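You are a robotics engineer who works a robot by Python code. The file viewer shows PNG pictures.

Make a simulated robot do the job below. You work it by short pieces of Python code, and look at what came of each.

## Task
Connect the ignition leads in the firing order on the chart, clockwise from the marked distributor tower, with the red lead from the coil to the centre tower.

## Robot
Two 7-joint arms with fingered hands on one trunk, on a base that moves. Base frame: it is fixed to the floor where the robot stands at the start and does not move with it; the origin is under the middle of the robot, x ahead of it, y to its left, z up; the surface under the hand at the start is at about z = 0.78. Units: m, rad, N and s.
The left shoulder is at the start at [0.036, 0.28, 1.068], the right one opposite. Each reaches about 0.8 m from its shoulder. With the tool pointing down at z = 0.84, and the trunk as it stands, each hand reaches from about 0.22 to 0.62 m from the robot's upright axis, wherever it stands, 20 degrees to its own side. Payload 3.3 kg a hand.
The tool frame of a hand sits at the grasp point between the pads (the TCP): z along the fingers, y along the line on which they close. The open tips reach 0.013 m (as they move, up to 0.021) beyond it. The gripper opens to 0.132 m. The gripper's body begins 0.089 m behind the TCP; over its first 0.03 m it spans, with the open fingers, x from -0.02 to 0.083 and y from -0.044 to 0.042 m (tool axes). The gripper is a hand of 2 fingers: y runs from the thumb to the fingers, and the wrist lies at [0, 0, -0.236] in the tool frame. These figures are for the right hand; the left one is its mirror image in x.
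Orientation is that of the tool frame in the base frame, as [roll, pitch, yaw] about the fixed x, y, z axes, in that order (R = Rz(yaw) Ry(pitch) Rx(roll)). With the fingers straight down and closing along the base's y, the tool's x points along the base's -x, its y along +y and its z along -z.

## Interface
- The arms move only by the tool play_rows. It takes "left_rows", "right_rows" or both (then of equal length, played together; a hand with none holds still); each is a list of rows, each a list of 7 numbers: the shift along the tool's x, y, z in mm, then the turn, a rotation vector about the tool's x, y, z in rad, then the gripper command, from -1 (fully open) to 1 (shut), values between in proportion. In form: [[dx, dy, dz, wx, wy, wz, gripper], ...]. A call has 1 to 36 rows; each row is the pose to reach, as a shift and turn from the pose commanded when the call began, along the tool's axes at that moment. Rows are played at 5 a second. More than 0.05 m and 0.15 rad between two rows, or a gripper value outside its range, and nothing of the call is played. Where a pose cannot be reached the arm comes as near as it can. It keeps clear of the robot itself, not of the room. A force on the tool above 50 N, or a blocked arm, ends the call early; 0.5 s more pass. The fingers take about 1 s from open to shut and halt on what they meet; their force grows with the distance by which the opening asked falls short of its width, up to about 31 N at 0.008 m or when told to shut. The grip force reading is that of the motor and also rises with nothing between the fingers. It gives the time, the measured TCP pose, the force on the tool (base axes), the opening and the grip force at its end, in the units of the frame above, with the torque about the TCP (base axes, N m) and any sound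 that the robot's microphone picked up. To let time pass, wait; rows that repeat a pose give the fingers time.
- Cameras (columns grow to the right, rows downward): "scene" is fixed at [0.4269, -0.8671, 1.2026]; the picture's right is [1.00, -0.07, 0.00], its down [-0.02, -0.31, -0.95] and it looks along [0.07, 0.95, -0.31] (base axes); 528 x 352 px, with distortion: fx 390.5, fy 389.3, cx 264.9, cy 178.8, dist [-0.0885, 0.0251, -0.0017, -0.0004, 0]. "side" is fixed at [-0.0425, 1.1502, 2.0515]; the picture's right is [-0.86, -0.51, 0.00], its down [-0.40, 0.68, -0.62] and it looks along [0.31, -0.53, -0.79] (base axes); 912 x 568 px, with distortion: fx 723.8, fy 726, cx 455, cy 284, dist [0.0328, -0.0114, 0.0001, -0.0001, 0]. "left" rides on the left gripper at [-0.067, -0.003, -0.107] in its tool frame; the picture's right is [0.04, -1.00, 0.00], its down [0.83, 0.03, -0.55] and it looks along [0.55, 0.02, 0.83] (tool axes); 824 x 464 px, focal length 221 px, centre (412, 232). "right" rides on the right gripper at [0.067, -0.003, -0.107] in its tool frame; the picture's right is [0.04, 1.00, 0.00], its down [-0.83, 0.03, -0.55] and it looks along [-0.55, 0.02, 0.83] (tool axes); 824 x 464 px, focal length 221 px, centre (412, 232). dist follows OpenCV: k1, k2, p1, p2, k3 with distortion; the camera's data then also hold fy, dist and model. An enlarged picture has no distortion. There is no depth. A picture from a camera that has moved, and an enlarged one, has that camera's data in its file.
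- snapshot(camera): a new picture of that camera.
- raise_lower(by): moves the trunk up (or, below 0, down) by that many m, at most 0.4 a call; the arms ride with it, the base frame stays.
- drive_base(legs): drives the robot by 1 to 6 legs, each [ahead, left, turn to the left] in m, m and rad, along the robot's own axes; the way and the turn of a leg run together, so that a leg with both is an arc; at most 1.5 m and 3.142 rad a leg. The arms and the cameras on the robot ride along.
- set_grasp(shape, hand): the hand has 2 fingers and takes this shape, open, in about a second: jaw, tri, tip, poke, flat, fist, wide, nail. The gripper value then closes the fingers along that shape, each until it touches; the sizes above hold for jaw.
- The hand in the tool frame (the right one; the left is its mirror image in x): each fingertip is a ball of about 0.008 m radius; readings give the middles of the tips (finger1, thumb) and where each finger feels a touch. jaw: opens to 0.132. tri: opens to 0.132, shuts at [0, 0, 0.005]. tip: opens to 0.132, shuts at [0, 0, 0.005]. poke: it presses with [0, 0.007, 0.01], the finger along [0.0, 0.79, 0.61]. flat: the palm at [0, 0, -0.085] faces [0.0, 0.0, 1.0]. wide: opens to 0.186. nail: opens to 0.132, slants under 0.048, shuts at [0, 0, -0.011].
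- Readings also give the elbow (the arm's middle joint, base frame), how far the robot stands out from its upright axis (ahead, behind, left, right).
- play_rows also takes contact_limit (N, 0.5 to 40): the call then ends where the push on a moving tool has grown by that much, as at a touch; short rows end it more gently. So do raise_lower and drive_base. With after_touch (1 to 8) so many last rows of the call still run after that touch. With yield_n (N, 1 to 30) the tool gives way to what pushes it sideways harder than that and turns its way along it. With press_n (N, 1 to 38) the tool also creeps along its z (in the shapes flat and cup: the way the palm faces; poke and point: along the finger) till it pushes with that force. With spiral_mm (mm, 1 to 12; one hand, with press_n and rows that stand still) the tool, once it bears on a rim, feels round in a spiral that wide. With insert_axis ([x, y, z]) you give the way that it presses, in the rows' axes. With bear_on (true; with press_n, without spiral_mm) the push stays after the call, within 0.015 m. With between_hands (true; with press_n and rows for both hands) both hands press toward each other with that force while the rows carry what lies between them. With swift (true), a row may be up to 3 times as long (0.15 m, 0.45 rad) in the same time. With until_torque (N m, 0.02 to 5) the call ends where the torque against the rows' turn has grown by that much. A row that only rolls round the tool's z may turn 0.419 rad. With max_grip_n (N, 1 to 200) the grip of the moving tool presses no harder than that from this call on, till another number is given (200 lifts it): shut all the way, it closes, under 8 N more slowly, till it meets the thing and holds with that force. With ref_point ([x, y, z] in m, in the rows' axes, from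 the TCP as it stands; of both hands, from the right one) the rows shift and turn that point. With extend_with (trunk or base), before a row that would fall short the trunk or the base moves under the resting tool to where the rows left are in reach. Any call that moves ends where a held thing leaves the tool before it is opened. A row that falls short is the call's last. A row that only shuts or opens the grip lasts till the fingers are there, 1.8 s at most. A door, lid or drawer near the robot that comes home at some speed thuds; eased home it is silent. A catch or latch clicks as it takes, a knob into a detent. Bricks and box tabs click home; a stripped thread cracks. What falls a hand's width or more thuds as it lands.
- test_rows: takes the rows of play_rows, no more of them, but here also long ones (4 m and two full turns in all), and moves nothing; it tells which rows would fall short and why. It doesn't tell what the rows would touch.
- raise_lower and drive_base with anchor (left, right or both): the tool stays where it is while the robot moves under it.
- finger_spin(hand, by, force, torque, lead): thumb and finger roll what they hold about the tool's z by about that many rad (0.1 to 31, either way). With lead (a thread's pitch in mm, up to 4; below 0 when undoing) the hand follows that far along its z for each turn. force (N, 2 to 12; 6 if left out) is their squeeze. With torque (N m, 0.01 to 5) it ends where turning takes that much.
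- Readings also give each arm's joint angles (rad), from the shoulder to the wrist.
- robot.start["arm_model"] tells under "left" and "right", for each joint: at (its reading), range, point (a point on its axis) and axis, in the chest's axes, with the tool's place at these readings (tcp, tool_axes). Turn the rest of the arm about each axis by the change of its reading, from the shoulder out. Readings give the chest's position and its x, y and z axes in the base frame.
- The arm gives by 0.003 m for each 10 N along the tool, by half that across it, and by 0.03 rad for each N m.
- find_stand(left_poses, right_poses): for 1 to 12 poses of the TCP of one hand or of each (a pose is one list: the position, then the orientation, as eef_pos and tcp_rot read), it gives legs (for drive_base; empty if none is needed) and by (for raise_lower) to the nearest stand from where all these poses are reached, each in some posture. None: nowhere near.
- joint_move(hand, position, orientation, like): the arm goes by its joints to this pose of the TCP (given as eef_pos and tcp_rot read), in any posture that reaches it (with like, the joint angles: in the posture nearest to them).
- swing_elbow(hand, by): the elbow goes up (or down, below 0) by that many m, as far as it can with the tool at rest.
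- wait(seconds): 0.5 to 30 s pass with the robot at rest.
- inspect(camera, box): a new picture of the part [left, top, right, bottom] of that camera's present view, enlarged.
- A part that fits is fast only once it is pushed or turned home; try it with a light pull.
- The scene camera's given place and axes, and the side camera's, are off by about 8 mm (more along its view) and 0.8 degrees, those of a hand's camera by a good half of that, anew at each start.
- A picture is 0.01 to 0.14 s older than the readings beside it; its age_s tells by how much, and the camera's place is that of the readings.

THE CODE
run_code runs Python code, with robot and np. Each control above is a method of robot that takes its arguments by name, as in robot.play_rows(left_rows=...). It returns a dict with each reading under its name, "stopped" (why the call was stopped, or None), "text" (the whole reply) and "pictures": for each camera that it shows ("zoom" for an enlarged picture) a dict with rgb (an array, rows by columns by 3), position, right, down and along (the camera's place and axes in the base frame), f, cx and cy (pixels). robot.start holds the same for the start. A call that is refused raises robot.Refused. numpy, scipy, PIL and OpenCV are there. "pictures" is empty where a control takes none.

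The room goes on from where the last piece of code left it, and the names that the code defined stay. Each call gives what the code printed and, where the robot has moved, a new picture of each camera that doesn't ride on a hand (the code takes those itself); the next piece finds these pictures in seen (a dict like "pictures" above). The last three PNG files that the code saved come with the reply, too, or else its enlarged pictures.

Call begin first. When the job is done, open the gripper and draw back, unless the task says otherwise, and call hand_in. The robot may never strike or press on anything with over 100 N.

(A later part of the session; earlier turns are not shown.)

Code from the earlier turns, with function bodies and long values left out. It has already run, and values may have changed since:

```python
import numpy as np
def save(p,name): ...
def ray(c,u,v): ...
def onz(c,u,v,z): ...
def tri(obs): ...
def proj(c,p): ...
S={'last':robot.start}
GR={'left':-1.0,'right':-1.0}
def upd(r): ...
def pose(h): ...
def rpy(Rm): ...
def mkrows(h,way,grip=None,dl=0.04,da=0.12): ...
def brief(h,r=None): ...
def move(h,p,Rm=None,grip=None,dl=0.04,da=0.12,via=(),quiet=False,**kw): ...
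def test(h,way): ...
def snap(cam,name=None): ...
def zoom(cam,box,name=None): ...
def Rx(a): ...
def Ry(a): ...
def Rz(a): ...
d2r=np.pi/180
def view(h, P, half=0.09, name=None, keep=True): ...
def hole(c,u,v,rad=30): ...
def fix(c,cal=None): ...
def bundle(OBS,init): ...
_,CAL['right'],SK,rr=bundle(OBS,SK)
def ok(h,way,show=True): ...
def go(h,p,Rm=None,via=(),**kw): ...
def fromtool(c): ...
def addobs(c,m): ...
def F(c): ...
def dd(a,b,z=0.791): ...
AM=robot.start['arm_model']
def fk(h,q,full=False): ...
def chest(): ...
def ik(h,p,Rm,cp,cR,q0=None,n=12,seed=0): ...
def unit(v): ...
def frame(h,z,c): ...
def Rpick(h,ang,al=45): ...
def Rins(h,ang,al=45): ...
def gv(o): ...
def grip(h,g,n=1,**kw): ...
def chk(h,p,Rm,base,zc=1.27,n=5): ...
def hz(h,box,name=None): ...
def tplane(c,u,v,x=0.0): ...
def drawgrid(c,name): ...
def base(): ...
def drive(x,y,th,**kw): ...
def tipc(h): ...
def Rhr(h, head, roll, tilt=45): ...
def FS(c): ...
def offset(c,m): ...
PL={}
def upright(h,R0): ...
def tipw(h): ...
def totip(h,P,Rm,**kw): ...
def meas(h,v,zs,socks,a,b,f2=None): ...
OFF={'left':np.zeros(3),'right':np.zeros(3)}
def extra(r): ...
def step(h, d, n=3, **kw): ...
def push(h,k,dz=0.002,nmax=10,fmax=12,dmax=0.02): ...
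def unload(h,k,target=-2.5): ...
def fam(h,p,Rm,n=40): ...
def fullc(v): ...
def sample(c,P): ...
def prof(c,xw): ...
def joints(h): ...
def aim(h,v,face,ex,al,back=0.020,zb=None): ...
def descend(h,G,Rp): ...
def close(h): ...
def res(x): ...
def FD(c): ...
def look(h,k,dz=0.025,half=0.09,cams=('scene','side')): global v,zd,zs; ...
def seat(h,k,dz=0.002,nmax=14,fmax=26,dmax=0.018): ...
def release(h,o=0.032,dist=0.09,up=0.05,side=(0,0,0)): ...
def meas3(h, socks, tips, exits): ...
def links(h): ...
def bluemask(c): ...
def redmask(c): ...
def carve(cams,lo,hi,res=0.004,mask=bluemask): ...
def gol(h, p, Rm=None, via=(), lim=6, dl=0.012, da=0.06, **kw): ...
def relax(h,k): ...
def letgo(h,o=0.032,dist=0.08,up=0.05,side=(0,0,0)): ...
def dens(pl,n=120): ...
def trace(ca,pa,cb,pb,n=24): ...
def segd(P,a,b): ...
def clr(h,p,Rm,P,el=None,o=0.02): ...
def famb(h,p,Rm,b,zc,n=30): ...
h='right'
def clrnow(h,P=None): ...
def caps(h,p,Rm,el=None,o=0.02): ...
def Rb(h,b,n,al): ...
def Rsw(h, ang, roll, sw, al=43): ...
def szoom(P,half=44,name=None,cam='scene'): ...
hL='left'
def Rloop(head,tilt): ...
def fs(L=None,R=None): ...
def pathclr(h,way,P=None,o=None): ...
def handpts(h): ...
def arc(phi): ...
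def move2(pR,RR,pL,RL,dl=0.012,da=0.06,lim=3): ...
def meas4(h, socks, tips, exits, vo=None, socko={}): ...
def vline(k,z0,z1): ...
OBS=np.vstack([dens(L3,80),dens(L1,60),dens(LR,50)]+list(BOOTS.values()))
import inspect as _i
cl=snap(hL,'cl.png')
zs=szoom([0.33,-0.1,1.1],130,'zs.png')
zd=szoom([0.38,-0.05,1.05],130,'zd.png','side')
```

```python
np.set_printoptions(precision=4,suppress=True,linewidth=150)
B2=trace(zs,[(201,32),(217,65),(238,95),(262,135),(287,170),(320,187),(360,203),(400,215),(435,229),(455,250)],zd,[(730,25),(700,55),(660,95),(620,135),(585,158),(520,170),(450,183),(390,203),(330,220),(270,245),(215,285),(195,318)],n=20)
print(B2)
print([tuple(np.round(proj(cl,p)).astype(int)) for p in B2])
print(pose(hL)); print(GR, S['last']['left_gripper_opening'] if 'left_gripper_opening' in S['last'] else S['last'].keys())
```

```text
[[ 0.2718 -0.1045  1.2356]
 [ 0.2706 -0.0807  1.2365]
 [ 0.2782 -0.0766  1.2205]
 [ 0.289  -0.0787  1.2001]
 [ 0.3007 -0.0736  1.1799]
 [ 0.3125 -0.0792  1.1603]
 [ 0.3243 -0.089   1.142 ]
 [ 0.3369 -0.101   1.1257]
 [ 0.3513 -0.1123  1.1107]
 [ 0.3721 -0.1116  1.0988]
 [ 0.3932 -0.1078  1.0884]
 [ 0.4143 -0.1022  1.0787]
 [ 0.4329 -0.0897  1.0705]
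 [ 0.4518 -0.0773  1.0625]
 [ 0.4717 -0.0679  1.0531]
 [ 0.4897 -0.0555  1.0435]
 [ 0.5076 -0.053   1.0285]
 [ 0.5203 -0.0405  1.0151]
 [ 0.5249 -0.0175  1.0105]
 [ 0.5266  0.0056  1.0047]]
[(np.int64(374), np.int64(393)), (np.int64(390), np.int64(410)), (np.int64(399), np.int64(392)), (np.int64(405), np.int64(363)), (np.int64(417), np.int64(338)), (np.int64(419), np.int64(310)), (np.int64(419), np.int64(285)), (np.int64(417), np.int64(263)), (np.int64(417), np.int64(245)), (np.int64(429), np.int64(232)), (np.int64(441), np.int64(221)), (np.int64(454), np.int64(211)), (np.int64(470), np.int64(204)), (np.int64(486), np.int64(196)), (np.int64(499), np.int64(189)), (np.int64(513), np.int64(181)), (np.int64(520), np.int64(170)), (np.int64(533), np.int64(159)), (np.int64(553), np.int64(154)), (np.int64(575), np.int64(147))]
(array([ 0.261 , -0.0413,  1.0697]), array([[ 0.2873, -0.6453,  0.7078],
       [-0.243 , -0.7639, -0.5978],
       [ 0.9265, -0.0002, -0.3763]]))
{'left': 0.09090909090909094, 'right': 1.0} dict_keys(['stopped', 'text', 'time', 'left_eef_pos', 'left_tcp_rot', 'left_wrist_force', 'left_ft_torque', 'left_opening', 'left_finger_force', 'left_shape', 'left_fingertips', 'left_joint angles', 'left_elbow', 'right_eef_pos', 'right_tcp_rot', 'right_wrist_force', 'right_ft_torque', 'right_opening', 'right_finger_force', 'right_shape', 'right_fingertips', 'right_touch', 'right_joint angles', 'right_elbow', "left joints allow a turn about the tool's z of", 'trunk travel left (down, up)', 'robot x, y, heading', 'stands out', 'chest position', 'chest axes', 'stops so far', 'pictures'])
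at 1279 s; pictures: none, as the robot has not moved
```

```python
pl=[(374,410),(378,365),(385,320),(392,275),(400,240),(418,224),(437,207),(465,189),(500,176),(540,167),(575,157)]
pd=[(730,25),(700,55),(660,95),(620,135),(585,158),(520,170),(450,183),(390,203),(330,220),(270,245),(215,285),(195,318)]
ps=[(201,32),(217,65),(238,95),(262,135),(287,170),(320,187),(360,203),(400,215),(435,229),(455,250)]
B2a=trace(cl,pl,zd,pd,n=16); B2b=trace(cl,pl,zs,ps,n=16)
print(np.c_[B2a,B2b])
print(tri([(cl,400,240),(zd,585,158),(zs,287,170)]))
print(tri([(cl,374,410),(zd,730,25),(zs,201,32)]))
print(S['last']['text'])
```

```text
[[ 0.2651 -0.0969  1.2409  0.2698 -0.0949  1.2381]
 [ 0.2776 -0.1042  1.2163  0.2846 -0.1115  1.2198]
 [ 0.2905 -0.1099  1.1914  0.3001 -0.1189  1.1936]
 [ 0.3036 -0.1149  1.1663  0.3165 -0.1273  1.1683]
 [ 0.3167 -0.1201  1.1414  0.3325 -0.1344  1.1423]
 [ 0.3325 -0.126   1.1183  0.3506 -0.1416  1.1178]
 [ 0.3537 -0.1289  1.1     0.3766 -0.1451  1.1025]
 [ 0.379  -0.1256  1.0869  0.4051 -0.144   1.0898]
 [ 0.4043 -0.1219  1.0739  0.4345 -0.1473  1.0798]
 [ 0.4288 -0.1134  1.0619  0.4635 -0.1443  1.0693]
 [ 0.4518 -0.1011  1.0504  0.4881 -0.131   1.0558]
 [ 0.4744 -0.0855  1.0421  0.4975 -0.1036  1.0445]
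 [ 0.4944 -0.0666  1.0346  0.5027 -0.074   1.0356]
 [ 0.5102 -0.0434  1.0291  0.5057 -0.0434  1.0296]
 [ 0.5206 -0.0174  1.023   0.5086 -0.0128  1.0233]
 [ 0.5253  0.009   1.0143  0.5233  0.0054  1.0118]]
(array([ 0.345 , -0.1311,  1.1089]), [3.1, 5.4, 7.2])
(array([ 0.2678, -0.0965,  1.2401]), [3.9, 4.6, 8.1])
time: 1279.1
left_eef_pos: [0.261, -0.0413, 1.0697]
left_tcp_rot: [-3.141, -1.185, -0.702]
left_wrist_force: [-0.7, 0.2, -0.4]
left_ft_torque: [-0.02, -0.02, 0.0]
left_opening: 0.0589
left_finger_force: 0.0
left_shape: jaw
left_fingertips: [[0.0004, 0.0368, 0.0049], [0.0004, -0.0384, 0.0047]]
left_joint angles: [1.225, 0.323, -1.412, 1.859, -0.38, -0.71, -0.093]
left_elbow: [0.0049, 0.3529, 1.1576]
right_eef_pos: [0.2614, -0.1119, 1.2438]
right_tcp_rot: [3.14, 0.963, -1.744]
right_wrist_force: [0.7, -0.3, -1.0]
right_ft_torque: [-0.01, 0.02, 0.01]
right_opening: 0.0174
right_finger_force: 31.1
right_shape: jaw
right_fingertips: [[-0.0004, 0.0139, 0.0038], [0.0001, -0.0129, 0.0029]]
right_touch: [[-0.0002, 0.0104, 0.0035], [-0.0001, -0.0083, 0.0033]]
right_joint angles: [-0.557, 2.389, 0.609, 1.785, -0.044, 0.66, 0.356]
right_elbow: [0.0244, -0.4696, 1.4288]
left joints allow a turn about the tool's z of: [3.665, -3.316]
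trunk travel left (down, up): [-0.535, 0.226]
robot x, y, heading: [-0.2187, -0.0381, 0.177]
stands out: [0.52, 0.287, 0.401, 0.545]
chest position: [-0.2171, -0.0395, 1.2556]
chest axes: [[0.9847, 0.1736, -0.0147], [-0.1736, 0.9848, 0.0006], [0.0146, 0.002, 0.9999]]
stops so far: 1
at 1279 s; pictures: none, as the robot has not moved
```

```python
Q=np.array([0.328,-0.124,1.126]); Rl=Rloop(-40,78)
gol(hL,Q-0.045*Rl[:,2],Rl,lim=3)
cl=snap(hL,'cl.png')
zs=szoom([0.33,-0.1,1.1],130,'zs.png')
zd=szoom([0.35,-0.08,1.1],110,'zd.png','side')
print(proj(cl,Q), proj(cl,pose(hL)[0]))
```

```text
left t 1283.2 pos [0.2935, -0.0964, 1.1359] rot [3.131, -1.365, -0.687] F [-0.1, 0.5, 0.2] T [0.03, -0.03, -0.01] open 0.0589 gf 0.0 stop None
[414.336  192.4097] [413.1209 225.0406]
at 1283 s; pictures: scene, side, cl.png, zs.png, zd.png
```

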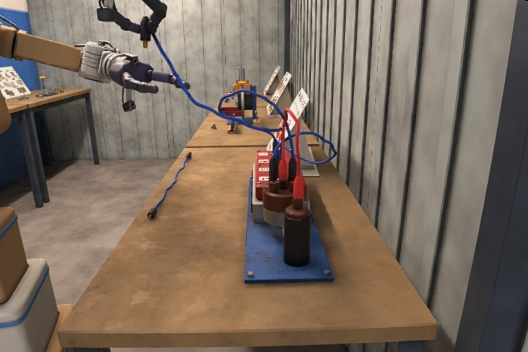

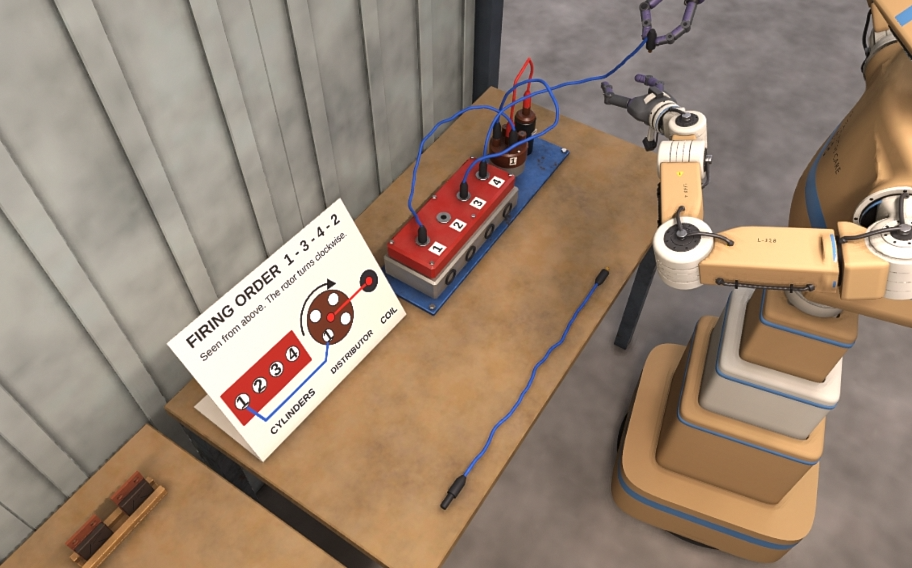

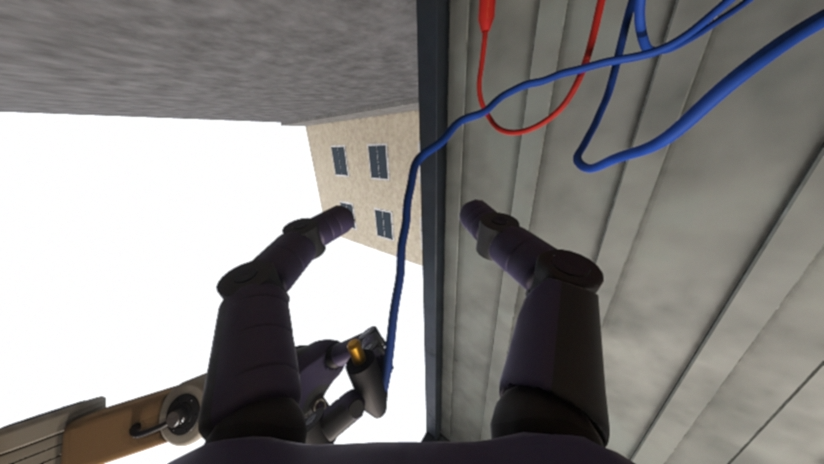

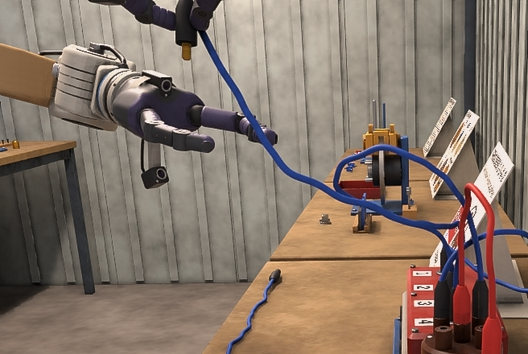

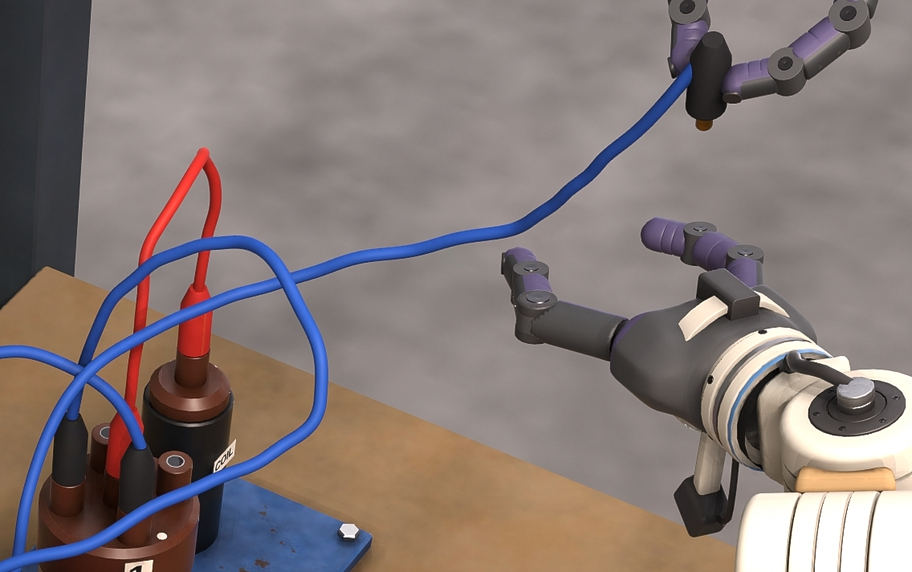

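```python
p,Rl=pose(hL)
gol(hL,p+0.08*Rl[:,2]+0.003*Rl[:,1],Rl,lim=2,dl=0.008)
cl=snap(hL,'cl.png')
zs=szoom([0.33,-0.1,1.1],100,'zs.png')
zd=szoom([0.35,-0.1,1.12],90,'zd.png','side')
```

```text
left t 1287.0 pos [0.3499, -0.1491, 1.1194] rot [3.134, -1.364, -0.69] F [0.2, -0.5, 0.5] T [0.04, 0.01, 0.02] open 0.0589 gf 0.1 stop None
at 1287 s; pictures: scene, side, cl.png, zs.png, zd.png
```

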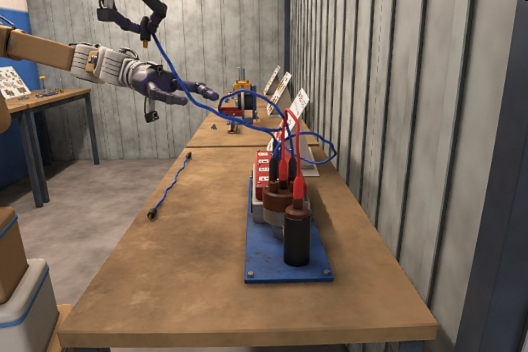

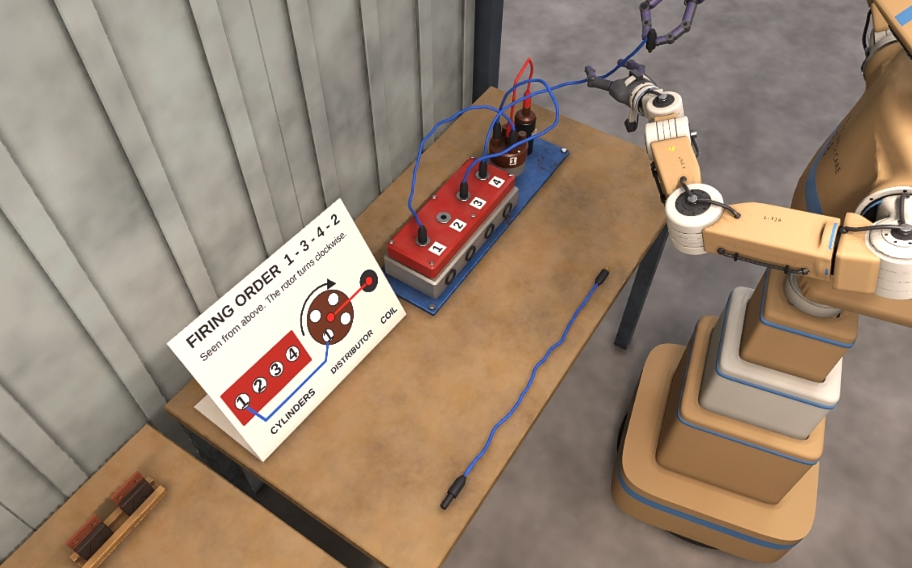

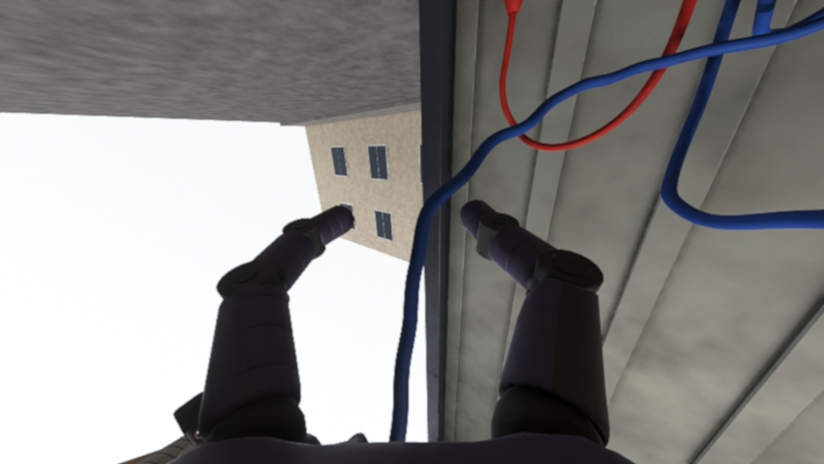

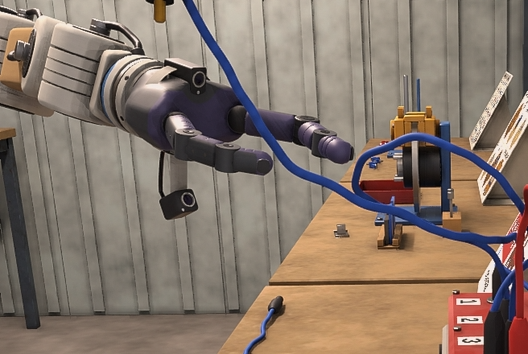

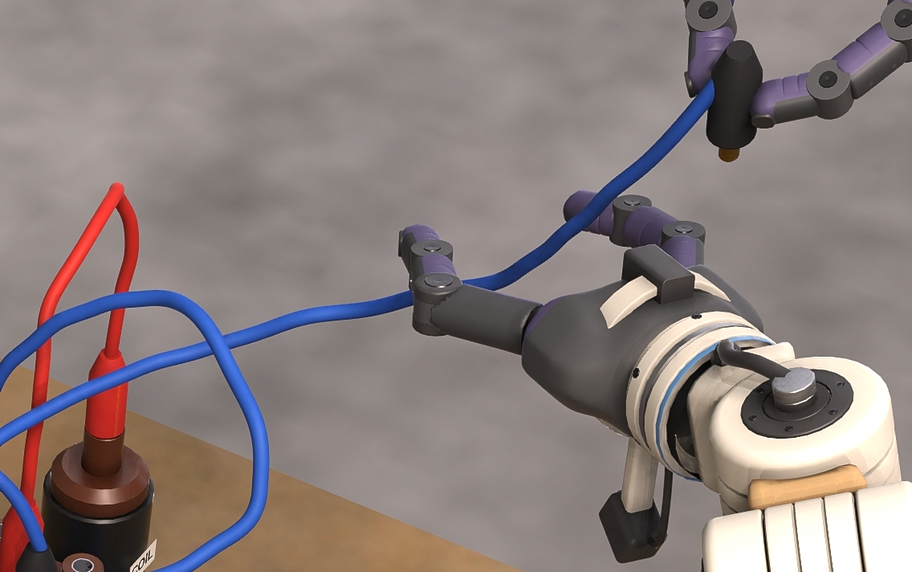

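```python
grip(hL,1.0,n=2)
brief(hL)
cl=snap(hL,'cl.png')
zs=szoom([0.33,-0.1,1.1],100,'zs.png')
zd=szoom([0.35,-0.1,1.12],90,'zd.png','side')
```

```text
left t 1289.5 pos [0.35, -0.1488, 1.1193] rot [3.13, -1.363, -0.688] F [0.0, 0.0, 0.8] T [-0.01, -0.02, 0.0] open 0.0 gf 30.2 stop None
  tips [[-0.0002, 0.0066, 0.0047], [-0.0004, -0.0031, 0.0027]]
left t 1289.5 pos [0.35, -0.1488, 1.1193] rot [3.13, -1.363, -0.688] F [0.0, 0.0, 0.8] T [-0.01, -0.02, 0.0] open 0.0 gf 30.2 stop None
at 1289 s; pictures: scene, side, cl.png, zs.png, zd.png
```

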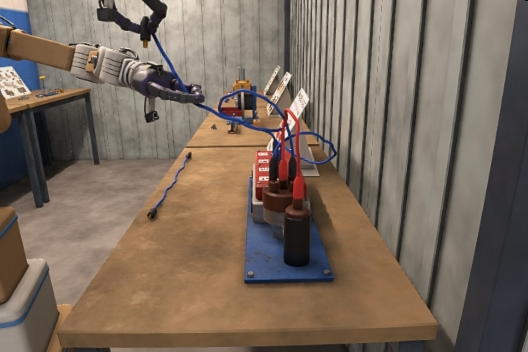

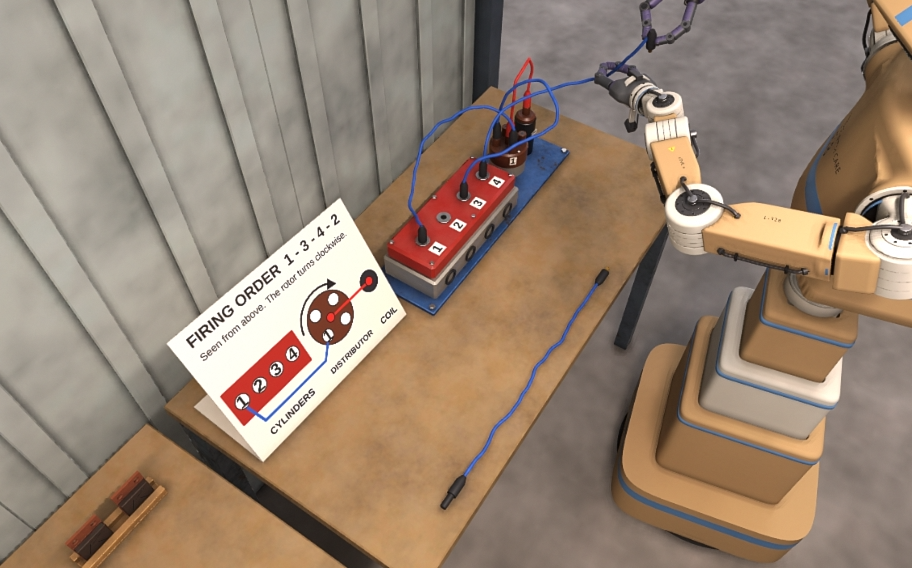

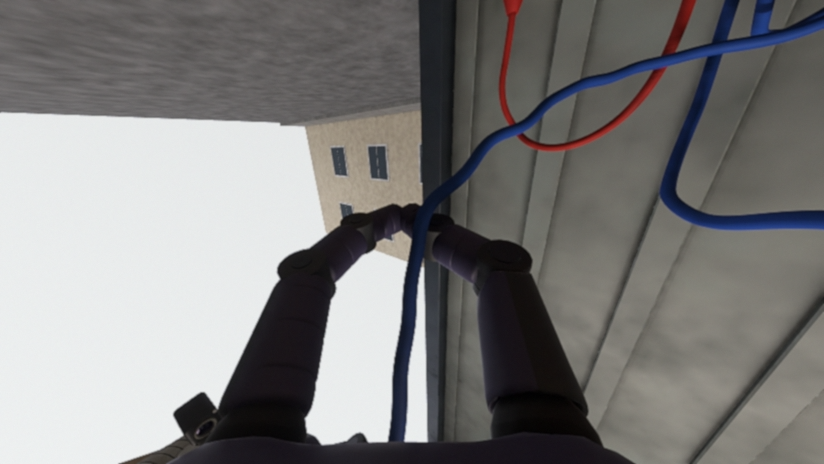

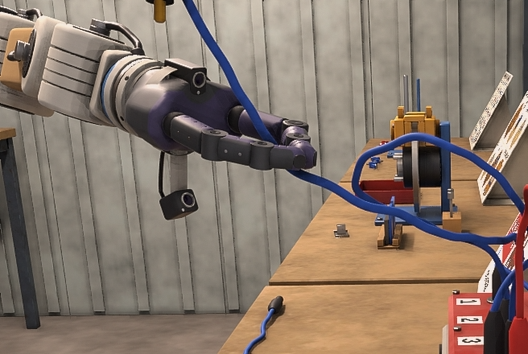

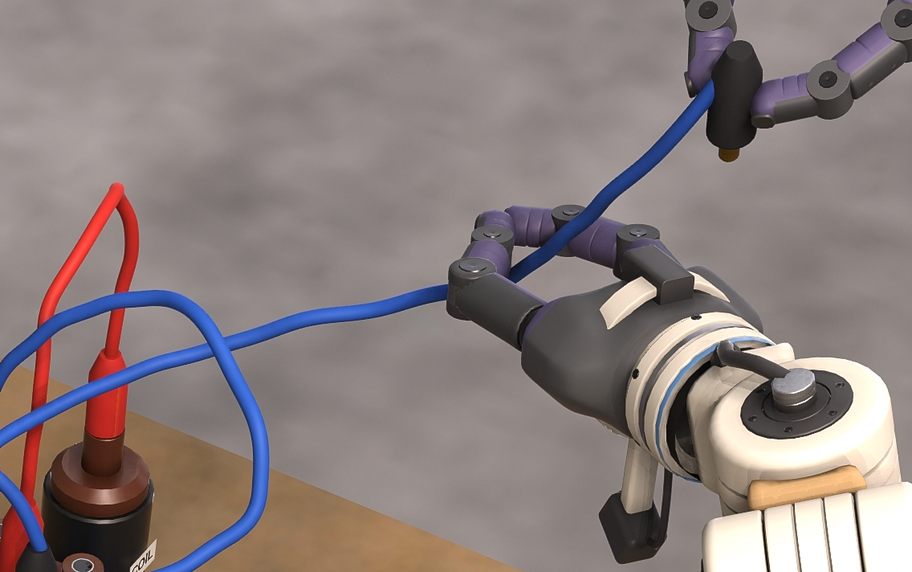

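```python
def tcp_for(k,dz,head,al_=35): 
    R_=Rins(h,head,al_); return np.array(SK[k])+OFF[h]+[0,0,dz]-R_@PL[h]['tip'],R_
for hd in (115,120,125,130,135,140):
    for dz in (0.02,-0.0145):
        p_,R_=tcp_for('T4',dz,hd); c=clr(h,p_,R_,OBS,None,0.0174); print(hd,dz,p_,sorted((b,a) for a,b in c.items())[:3])
for b in ((-0.03,-0.05,25),(-0.03,-0.05,30),(-0.02,-0.03,35),(-0.02,-0.0,40),(-0.02,-0.08,30)):
    print(b, chk(h,*tcp_for('T4',-0.0145,128),b,1.255), chk(h,[0.6,-0.1,1.0],Rins(h,128,35),b,1.255)[0:1] if chk(h,[0.6,-0.1,1.0],Rins(h,128,35),b,1.255) else None)
    for hd,tl in ((-60,70),(-45,70),(-30,60)):
        print('    L',hd,tl,chk(hL,[0.37,-0.11,1.04],Rloop(hd,tl),b,1.255))
for hd,tl in ((-60,70),(-45,70),(-30,60),(-40,78)):
    for P_ in ([0.37,-0.11,1.04],[0.39,-0.11,1.06],[0.41,-0.11,1.06]):
        c=clr(hL,np.array(P_),Rloop(hd,tl),OBS,None,0.0); print(hd,tl,P_,sorted((b,a) for a,b in c.items())[:2])
```

```text
115 0.02 [ 0.5417 -0.0799  0.9879] [(0.004, 'palm'), (0.009, 'fprox'), (0.021, 'ftip')]
115 -0.0145 [ 0.5417 -0.0799  0.9534] [(0.005, 'palm'), (0.01, 'fprox'), (0.021, 'ftip')]
120 0.02 [ 0.542  -0.0798  0.9879] [(0.012, 'palm'), (0.014, 'fprox'), (0.022, 'ftip')]
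120 -0.0145 [ 0.542  -0.0798  0.9534] [(0.013, 'fprox'), (0.013, 'palm'), (0.023, 'ftip')]
125 0.02 [ 0.5423 -0.0796  0.9879] [(0.017, 'fprox'), (0.02, 'palm'), (0.024, 'ftip')]
125 -0.0145 [ 0.5423 -0.0796  0.9534] [(0.016, 'fprox'), (0.021, 'palm'), (0.024, 'ftip')]
130 0.02 [ 0.5426 -0.0794  0.9879] [(0.019, 'fprox'), (0.023, 'fmid'), (0.025, 'ftip')]
130 -0.0145 [ 0.5426 -0.0794  0.9534] [(0.019, 'fprox'), (0.023, 'fmid'), (0.025, 'ftip')]
135 0.02 [ 0.5429 -0.0791  0.9879] [(0.021, 'fprox'), (0.022, 'fmid'), (0.026, 'ttip')]
135 -0.0145 [ 0.5429 -0.0791  0.9534] [(0.02, 'fprox'), (0.021, 'fmid'), (0.024, 'ttip')]
140 0.02 [ 0.5431 -0.0789  0.9879] [(0.022, 'fprox'), (0.023, 'fmid'), (0.025, 'ttip')]
140 -0.0145 [ 0.5431 -0.0789  0.9534] [(0.021, 'fmid'), (0.021, 'fprox'), (0.023, 'ttip')]
(-0.03, -0.05, 25) None None
    L -60 70 ('0.43', array([ 1.11,  0.03, -1.43,  1.59, -0.42, -0.21, -0.41]), array([0.12, 0.31, 1.13]))
    L -45 70 ('0.40', array([ 0.99,  0.  , -1.44,  1.75, -0.29, -0.64, -0.43]), array([0.11, 0.29, 1.1 ]))
    L -30 60 ('0.19', array([ 0.84, -0.21, -1.24,  1.73, -0.55, -1.13, -0.35]), array([0.1 , 0.23, 1.08]))
(-0.03, -0.05, 30) ('0.29', array([ 1.37,  0.57, -2.27,  0.41,  0.07,  1.62, -0.53]), array([ 0.41, -0.28,  1.19])) None
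    L -60 70 ('0.34', array([ 1.13, -0.07, -1.45,  1.48, -0.44, -0.13, -0.43]), array([0.1 , 0.29, 1.13]))
    L -45 70 ('0.32', array([ 1.01, -0.08, -1.45,  1.66, -0.32, -0.56, -0.43]), array([0.09, 0.28, 1.1 ]))
    L -30 60 ('0.14', array([ 0.93, -0.27, -1.31,  1.66, -0.59, -1.03, -0.25]), array([0.09, 0.23, 1.1 ]))
(-0.02, -0.03, 35) ('0.37', array([ 1.22,  0.78, -2.18,  0.44,  1.02,  1.64,  0.27]), array([ 0.43, -0.28,  1.16])) None
    L -60 70 ('0.21', array([ 1.12, -0.2 , -1.47,  1.4 , -0.45, -0.1 , -0.46]), array([0.09, 0.29, 1.13]))
    L -45 70 ('0.20', array([ 0.97, -0.2 , -1.46,  1.59, -0.34, -0.54, -0.48]), array([0.08, 0.28, 1.1 ]))
    L -30 60 ('0.03', array([ 0.9 , -0.37, -1.35,  1.58, -0.54, -1.01, -0.33]), array([0.08, 0.22, 1.1 ]))
(-0.02, -0.0, 40) ('0.28', array([ 1.58,  1.  , -2.28,  0.86, -0.87,  1.4 , -1.43]), array([ 0.46, -0.27,  1.24])) ('0.18',)
    L -60 70 ('0.03', array([ 1.11, -0.37, -1.5 ,  1.24, -0.45, -0.05, -0.49]), array([0.08, 0.28, 1.14]))
    L -45 70 ('0.04', array([ 0.95, -0.36, -1.49,  1.44, -0.34, -0.49, -0.52]), array([0.06, 0.27, 1.1 ]))
    L -30 60 None
(-0.02, -0.08, 30) ('0.30', array([ 1.44,  0.54, -2.27,  0.53, -0.22,  1.51, -0.74]), array([ 0.43, -0.3 ,  1.2 ])) None
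    L -60 70 ('0.44', array([ 1.13,  0.04, -1.44,  1.58, -0.45, -0.12, -0.43]), array([0.1 , 0.29, 1.13]))
    L -45 70 ('0.43', array([ 1.02,  0.03, -1.44,  1.76, -0.33, -0.55, -0.41]), array([0.09, 0.28, 1.1 ]))
    L -30 60 ('0.24', array([ 1.01, -0.16, -1.32,  1.77, -0.69, -1.01, -0.08]), array([0.11, 0.23, 1.11]))
-60 70 [0.37, -0.11, 1.04] [(0.026, 'palm'), (0.038, 'tprox')]
-60 70 [0.39, -0.11, 1.06] [(0.009, 'palm'), (0.021, 'tprox')]
-60 70 [0.41, -0.11, 1.06] [(-0.007, 'palm'), (0.007, 'wr')]
-45 70 [0.37, -0.11, 1.04] [(0.052, 'palm'), (0.052, 'tprox')]
-45 70 [0.39, -0.11, 1.06] [(0.035, 'palm'), (0.036, 'tprox')]
-45 70 [0.41, -0.11, 1.06] [(0.018, 'palm'), (0.027, 'tprox')]
-30 60 [0.37, -0.11, 1.04] [(0.058, 'tprox'), (0.059, 'tmid')]
-30 60 [0.39, -0.11, 1.06] [(0.043, 'tprox'), (0.044, 'tmid')]
-30 60 [0.41, -0.11, 1.06] [(0.037, 'tprox'), (0.039, 'tmid')]
-40 78 [0.37, -0.11, 1.04] [(0.058, 'tprox'), (0.059, 'tmid')]
-40 78 [0.39, -0.11, 1.06] [(0.043, 'tprox'), (0.045, 'palm')]
-40 78 [0.41, -0.11, 1.06] [(0.029, 'palm'), (0.036, 'tprox')]
at 1289 s; pictures: none, as the robot has not moved
```

```python
import time
t0=time.time()
qR=np.array(S['last']['right_joint angles']); qL=np.array(S['last']['left_joint angles'])
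print(AM['right']['range']); print(AM['left']['range'])
def mg(hh,p_,R_,b,zc,q0=None,n=2):
    cR=Rz(b[2]*d2r); cp=np.array([b[0],b[1],zc])+cR@[0.004,0,0]
    s=ik(hh,p_,R_,cp,cR,q0=q0,n=n); return (round(s[0][0],2),np.round(s[0][1],2),np.round(s[0][2],2)) if s else (-1,None,None)
for b in ((-0.02,-0.04,33),(-0.02,-0.04,38),(-0.02,-0.03,43)):
    for zc in (1.12,1.2):
        a=mg(h,*tcp_for('T4',-0.0145,125),b,zc,[1.3,0.8,-2.2,0.6,0,1.5,-0.5]); a2=mg(h,[0.58,-0.09,1.0],Rins(h,125,35),b,zc,[1.3,0.8,-2.2,0.6,0,1.5,-0.5])
        l1=mg(hL,[0.38,-0.11,1.05],Rloop(-50,72),b,zc,qL,1); l2=mg(hL,[0.38,-0.11,1.05],Rloop(-65,72),b,zc,qL,1)
        print(b,zc,a,a2[0],'L',l1,l2[0])
print(time.time()-t0)
print(robot.start['chest position'])
```

```text
[[-1.15192, 2.96706], [-0.40143, 2.56563], [-2.56563, 2.56563], [0.03491, 2.51327], [-1.46608, 1.46608], [-2.00713, 2.00713], [-3.00197, 3.00197]]
[[-1.15192, 2.96706], [-0.40143, 2.56563], [-2.56563, 2.56563], [0.03491, 2.51327], [-1.46608, 1.46608], [-2.00713, 2.00713], [-3.00197, 3.00197]]
(-0.02, -0.04, 33) 1.12 (0.23, array([ 1.94,  0.81, -2.33,  0.95, -0.89,  1.43, -1.11]), array([ 0.43, -0.32,  1.18])) 0.19 L (0.25, array([ 1.53, -0.15, -1.41,  1.66, -0.5 , -0.35,  0.09]), array([0.12, 0.3 , 1.11])) 0.25
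(-0.02, -0.04, 33) 1.2 (0.35, array([ 1.68,  0.8 , -2.22,  0.85, -0.84,  1.37, -1.2 ]), array([ 0.44, -0.3 ,  1.21])) 0.14 L (0.26, array([ 1.2 , -0.15, -1.41,  1.63, -0.44, -0.41, -0.25]), array([0.11, 0.29, 1.1 ])) 0.25
(-0.02, -0.04, 38) 1.12 (0.26, array([ 2.01,  0.98, -2.3 ,  1.06, -1.09,  1.33, -1.25]), array([ 0.45, -0.32,  1.18])) 0.17 L (0.17, array([ 1.56, -0.23, -1.44,  1.58, -0.46, -0.26,  0.07]), array([0.1 , 0.29, 1.12])) 0.15
(-0.02, -0.04, 38) 1.2 (0.43, array([ 1.7 ,  0.98, -2.13,  0.98, -1.01,  1.26, -1.31]), array([ 0.45, -0.31,  1.21])) 0.09 L (0.18, array([ 1.23, -0.23, -1.44,  1.54, -0.43, -0.32, -0.26]), array([0.09, 0.28, 1.11])) 0.15
(-0.02, -0.03, 43) 1.12 (0.52, array([-0.64,  2.  ,  0.14,  1.37, -0.34,  1.32, -0.69]), array([ 0.44, -0.35,  1.2 ])) 0.44 L (0.06, array([ 1.59, -0.34, -1.47,  1.48, -0.41, -0.18,  0.07]), array([0.08, 0.28, 1.13])) 0.03
(-0.02, -0.03, 43) 1.2 (0.32, array([ 1.74,  1.18, -2.09,  1.08, -1.14,  1.18, -1.41]), array([ 0.46, -0.32,  1.21])) 0.15 L (0.07, array([ 1.25, -0.34, -1.47,  1.44, -0.42, -0.25, -0.27]), array([0.07, 0.27, 1.12])) 0.02
3.6859490871429443
[0.0187, -0.0006, 1.0696]
at 1289 s; pictures: none, as the robot has not moved
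```

```python
q2=[-0.64,2.0,0.14,1.37,-0.34,1.32,-0.69]
for b in ((-0.03,-0.05,28),(-0.02,-0.04,33),(-0.02,-0.04,36),(-0.02,-0.035,39)):
    for zc in (1.1,1.16,1.22):
        a=mg(h,*tcp_for('T4',-0.0145,126),b,zc,q2,1); a2=mg(h,[0.58,-0.09,1.0],Rins(h,125,35),b,zc,q2,1); a3=mg(h,[0.57,-0.08,1.16],Rins(h,115,35),b,zc,q2,1)
        l1=mg(hL,[0.38,-0.11,1.05],Rloop(-50,72),b,zc,qL,1)
        print(b,zc,*a,a2[0],a3[0],'L',l1[0])
```

```text
(-0.03, -0.05, 28) 1.1 -1 None None -1 -1 L 0.34
(-0.03, -0.05, 28) 1.16 -1 None None -1 0.07 L 0.35
(-0.03, -0.05, 28) 1.22 -1 None None -1 0.05 L 0.35
(-0.02, -0.04, 33) 1.1 0.09 [-1.07  2.27  0.53  1.11 -0.02  1.44 -0.39] [ 0.42 -0.34  1.17] 0.01 0.2 L 0.25
(-0.02, -0.04, 33) 1.16 -1 None None -1 0.27 L 0.25
(-0.02, -0.04, 33) 1.22 -1 None None -1 0.31 L 0.26
(-0.02, -0.04, 36) 1.1 0.2 [-0.95  2.19  0.41  1.2   0.    1.41 -0.38] [ 0.43 -0.35  1.18] 0.12 0.28 L 0.2
(-0.02, -0.04, 36) 1.16 0.01 [-1.14  2.18  0.47  1.16  0.06  1.35 -0.44] [ 0.44 -0.34  1.21] -1 0.34 L 0.2
(-0.02, -0.04, 36) 1.22 -1 None None -1 0.39 L 0.21
(-0.02, -0.035, 39) 1.1 0.35 [-0.8   2.12  0.26  1.28 -0.03  1.39 -0.43] [ 0.43 -0.35  1.19] 0.26 0.34 L 0.14
(-0.02, -0.035, 39) 1.16 0.14 [-1.02  2.1   0.32  1.25  0.07  1.32 -0.46] [ 0.44 -0.34  1.22] 0.1 0.39 L 0.14
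(-0.02, -0.035, 39) 1.22 -1 None None -1 0.45 L 0.15
at 1289 s; pictures: none, as the robot has not moved
```

```python
gol(h,[0.37,-0.10,1.235],Rins(h,80,35),lim=3)
move2([0.41,-0.085,1.215],Rins(h,82,35),[0.345,-0.135,1.075],Rloop(-48,75))
cl=snap(hL,'cl.png')
zs=szoom([0.42,-0.1,1.08],120,'zs.png')
zd=szoom([0.42,-0.08,1.08],120,'zd.png','side')
```

```text
right t 1295.1 pos [0.3684, -0.0994, 1.2349] rot [3.137, 0.956, -1.749] F [-0.5, 0.6, 0.4] T [-0.01, -0.02, 0.0] open 0.0174 gf 30.7 stop None
right hand would fall short: row 1, 2, 3, 4, 5 (row 1: joint 2 at its end (1 is at the shoulder); short by 0.009 m and 0.0 rad; another posture of the arm reaches the last pose; with extend_with the robot looks for a place from which the rows are in reach)
left fingertips at the last pose, as now bent (base frame): [[0.344, -0.143, 1.074], [0.349, -0.135, 1.075]]
right fingertips at the last pose, as now bent (base frame): [[0.397, -0.08, 1.214], [0.424, -0.084, 1.214]]
Traceback (most recent call last):
  File "code220", line 2, in <module>
    move2([0.41,-0.085,1.215],Rins(h,82,35),[0.345,-0.135,1.075],Rloop(-48,75))
    ~~~~~^^^^^^^^^^^^^^^^^^^^^^^^^^^^^^^^^^^^^^^^^^^^^^^^^^^^^^^^^^^^^^^^^^^^^^
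  File "code154", line 10, in move2
    if 'fall short' in t: print(t); raise RuntimeError('not reachable')
                                    ^^^^^^^^^^^^^^^^^^^^^^^^^^^^^^^^^^^
RuntimeError: not reachable
at 1295 s; pictures: scene, side
```

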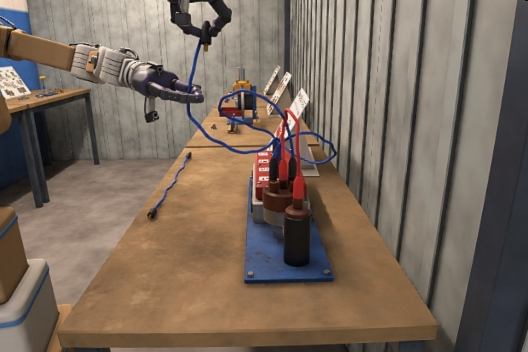

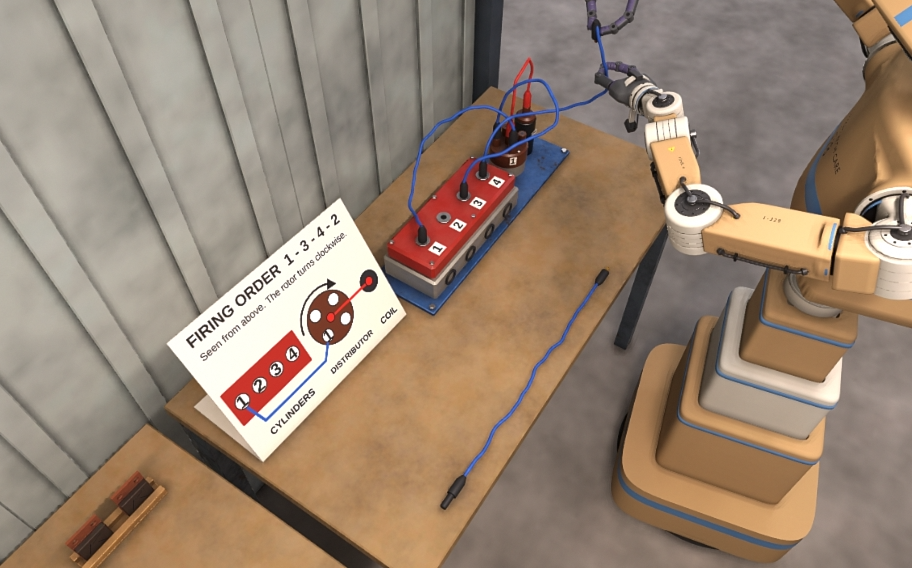

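```python
joints(h); joints(hL)
p,Rm=pose(h)
for e,q,m in fam(h,p,Rm,30)[::2]: print(np.round(e,3),np.round(q,2),round(m,2))
qR=np.array(S['last']['right_joint angles'])
for b in ((-0.2187,-0.038,20),(-0.17,-0.04,20),(-0.13,-0.04,22),(-0.13,-0.04,28)):
    for zc in (1.255,1.18):
        print(b,zc,mg(h,p,Rm,b,zc,qR,1),mg(hL,*pose(hL),b,zc,qL,1)[0])
```

```text
right [-1.004, 2.557, 1.052, 1.14, -0.424, 0.904, 0.033] elbow [0.0963, -0.4094, 1.3753]
left [1.278, -0.101, -1.429, 1.225, -0.115, -0.48, -0.283] elbow [0.0324, 0.2327, 1.1703]
[ 0.09  -0.396  1.398] [ 2.25  0.49 -2.57  1.15  0.29  0.92  0.52] 0.0
[ 0.09  -0.396  1.398] [ 2.25  0.49 -2.57  1.15  0.29  0.92  0.52] 0.0
[ 0.1   -0.408  1.371] [ 2.11  0.58 -2.01  1.11 -0.53  0.9  -0.04] 0.56
[ 0.109 -0.4    1.358] [ 2.02  0.56 -1.77  1.01 -0.85  0.84 -0.28] 0.62
[ 0.126 -0.347  1.346] [ 1.89  0.38 -1.25  0.53 -1.47  0.57 -0.85] 0.0
[ 0.119 -0.381  1.346] [ 1.93  0.5  -1.49  0.84 -1.18  0.73 -0.55] 0.28
[ 0.121 -0.377  1.345] [ 1.92  0.48 -1.45  0.8  -1.23  0.71 -0.6 ] 0.23
(-0.2187, -0.038, 20) 1.255 (0.26, array([-0.7 ,  2.31,  0.66,  1.47, -0.21,  0.8 ,  0.2 ]), array([ 0.11, -0.43,  1.4 ])) 0.03
(-0.2187, -0.038, 20) 1.18 (0.19, array([-0.64,  2.38,  0.77,  1.29, -0.37,  0.97,  0.21]), array([ 0.1 , -0.42,  1.35])) 0.04
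(-0.17, -0.04, 20) 1.255 (0.36, array([-0.56,  2.21,  0.65,  1.73, -0.3 ,  0.67,  0.22]), array([ 0.13, -0.47,  1.4 ])) 0.16
(-0.17, -0.04, 20) 1.18 (0.3, array([-0.52,  2.27,  0.79,  1.56, -0.46,  0.83,  0.25]), array([ 0.13, -0.45,  1.35])) 0.16
(-0.13, -0.04, 22) 1.255 (0.49, array([-0.39,  2.08,  0.6 ,  1.95, -0.42,  0.57,  0.24]), array([ 0.16, -0.49,  1.39])) 0.19
(-0.13, -0.04, 22) 1.18 (0.42, array([-0.35,  2.15,  0.77,  1.79, -0.55,  0.74,  0.3 ]), array([ 0.16, -0.48,  1.34])) 0.18
(-0.13, -0.04, 28) 1.255 (0.46, array([-0.14,  1.9 ,  0.51,  2.05, -0.65,  0.54,  0.21]), array([ 0.18, -0.5 ,  1.36])) 0.08
(-0.13, -0.04, 28) 1.18 (0.55, array([-0.12,  2.02,  0.66,  1.89, -0.71,  0.72,  0.28]), array([ 0.18, -0.48,  1.32])) 0.08
at 1295 s; pictures: none, as the robot has not moved
```

```python
r=drive(-0.14,-0.045,19,anchor='both',contact_limit=4)
print(extra(r)); joints(h); joints(hL); print(chest()[0])
```

```text
base [-0.1431, -0.0475, 0.328] stop None L [0.3509, -0.1475, 1.1191] R [0.3684, -0.0983, 1.2355]
[]
right [-0.742, 2.105, 1.063, 1.826, -0.613, 0.562, 0.148] elbow [0.1659, -0.4869, 1.3696]
left [1.234, -0.145, -1.478, 1.471, -0.11, -0.63, -0.293] elbow [0.0641, 0.2498, 1.1593]
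[-0.1377 -0.046   1.256 ]
at 1299 s; pictures: scene, side
```

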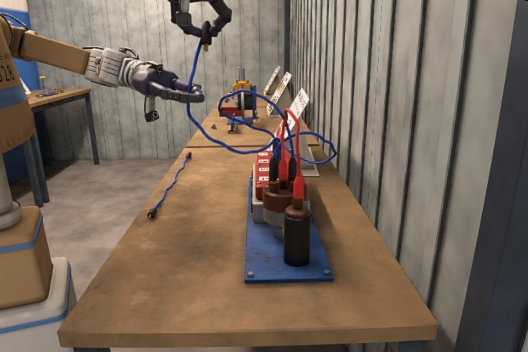

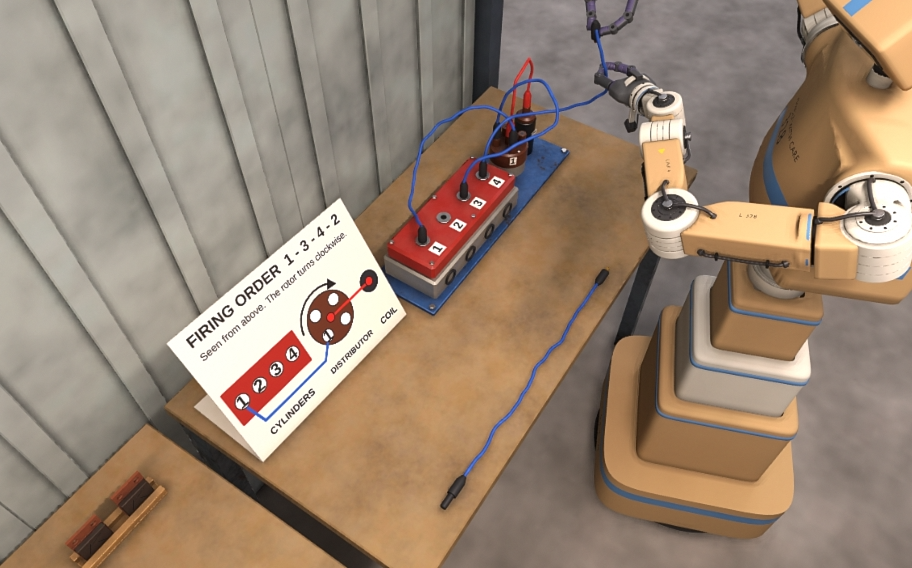

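```python
move2([0.43,-0.08,1.215],Rins(h,84,35),[0.34,-0.125,1.07],Rloop(-50,75))
r=upd(robot.raise_lower(by=-0.08,anchor='both',contact_limit=4)); print(r['stopped'],extra(r)); joints(h); joints(hL); print(chest()[0])
cl=snap(hL,'cl.png')
zs=szoom([0.44,-0.1,1.08],110,'zs.png')
zd=szoom([0.44,-0.08,1.08],120,'zd.png','side')
```

```text
right t 1302.1 pos [0.4299, -0.0803, 1.2142] rot [-3.138, 0.957, -1.682] F [-1.4, -0.1, -1.2] T [-0.03, 0.03, 0.01] open 0.0173 gf 30.6 stop None
left t 1302.1 pos [0.3409, -0.124, 1.0701] rot [-3.135, -1.307, -0.88] F [1.0, 0.9, 1.1] T [0.04, 0.0, 0.01] open 0.0 gf 31.1 stop None
[]
None []
right [-0.754, 2.374, 1.033, 1.319, -0.586, 0.901, 0.051] elbow [0.1957, -0.4223, 1.323]
left [1.382, -0.023, -1.382, 1.536, -0.379, -0.396, -0.143] elbow [0.0694, 0.286, 1.1175]
[-0.1343 -0.0445  1.1761]
at 1308 s; pictures: scene, side, cl.png, zs.png, zd.png
```

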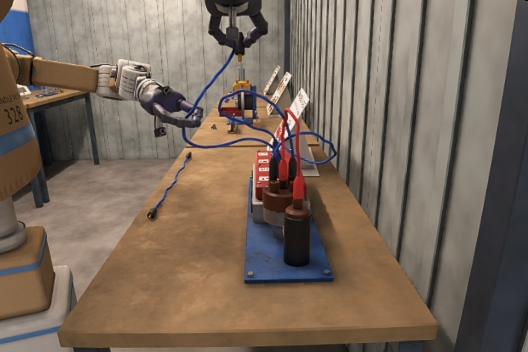

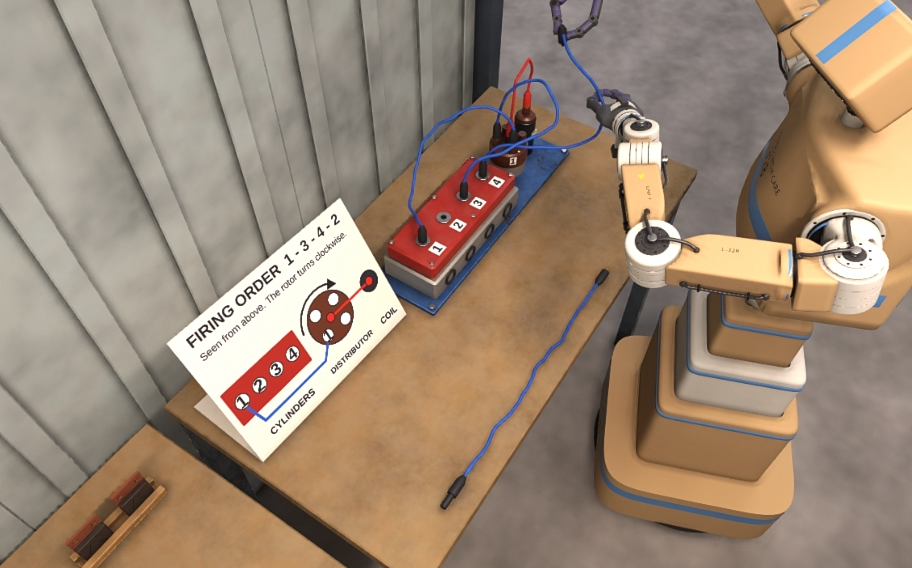

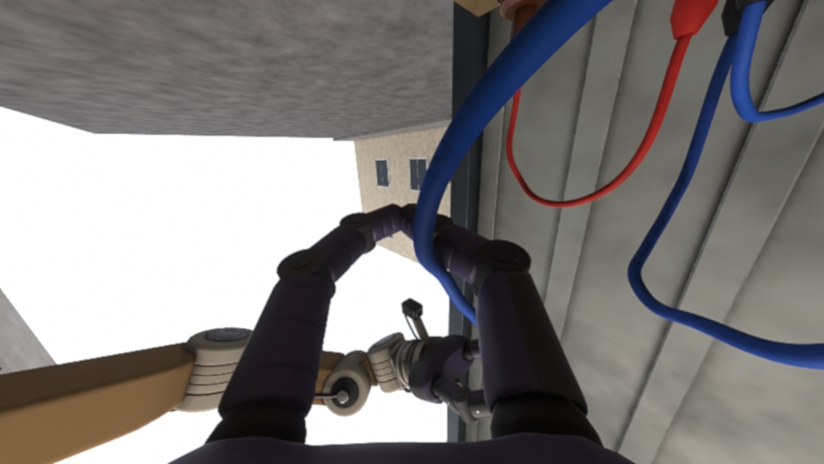

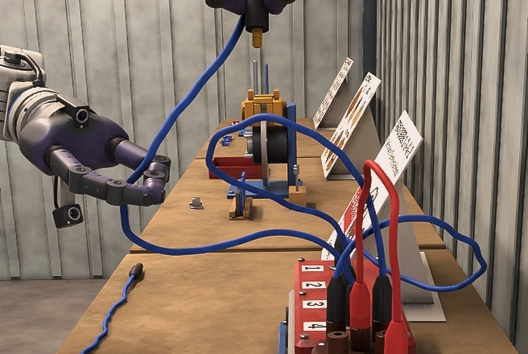

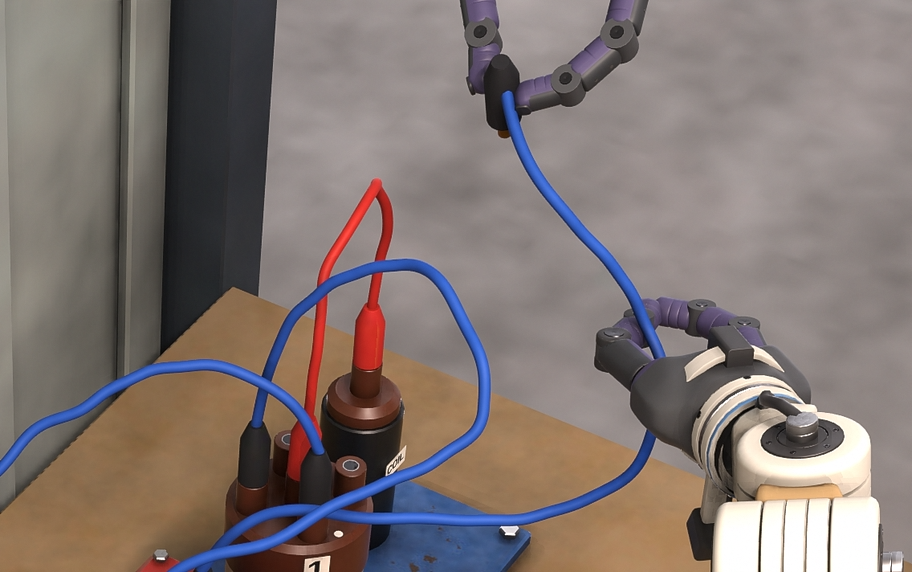

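```python
r=drive(-0.07,-0.04,29,anchor='both',contact_limit=4)
print(extra(r)); joints(h); joints(hL); print(chest()[0])
if not r['stopped'] and not extra(r):
    move2([0.51,-0.07,1.185],Rins(h,95,35),[0.365,-0.12,1.07],Rloop(-50,75))
    joints(h); joints(hL)
zs=szoom([0.46,-0.1,1.08],110,'zs.png')
zd=szoom([0.46,-0.08,1.08],120,'zd.png','side')
```

```text
base [-0.0716, -0.0353, 0.515] stop None L [0.3421, -0.1247, 1.0703] R [0.4305, -0.0794, 1.2158]
[]
right [-0.387, 1.918, 1.054, 1.892, -0.915, 0.672, 0.173] elbow [0.2763, -0.4721, 1.2785]
left [1.361, -0.136, -1.415, 1.682, -0.4, -0.48, -0.113] elbow [0.0914, 0.2972, 1.112]
[-0.0616 -0.0358  1.1756]
right t 1315.7 pos [0.5101, -0.0693, 1.1849] rot [3.141, 0.962, -1.489] F [-0.1, -0.4, -0.4] T [0.0, 0.0, -0.01] open 0.0173 gf 30.9 stop None
left t 1315.7 pos [0.3632, -0.1187, 1.0706] rot [3.141, -1.307, -0.867] F [0.5, 0.7, -0.5] T [-0.01, -0.01, 0.0] open 0.0 gf 30.9 stop None
[]
right [-0.644, 2.15, 0.897, 1.384, -0.717, 0.998, -0.192] elbow [0.3147, -0.4108, 1.3016]
left [1.37, -0.152, -1.407, 1.58, -0.393, -0.398, -0.143] elbow [0.0941, 0.2906, 1.1099]
at 1316 s; pictures: scene, side, zs.png, zd.png
```

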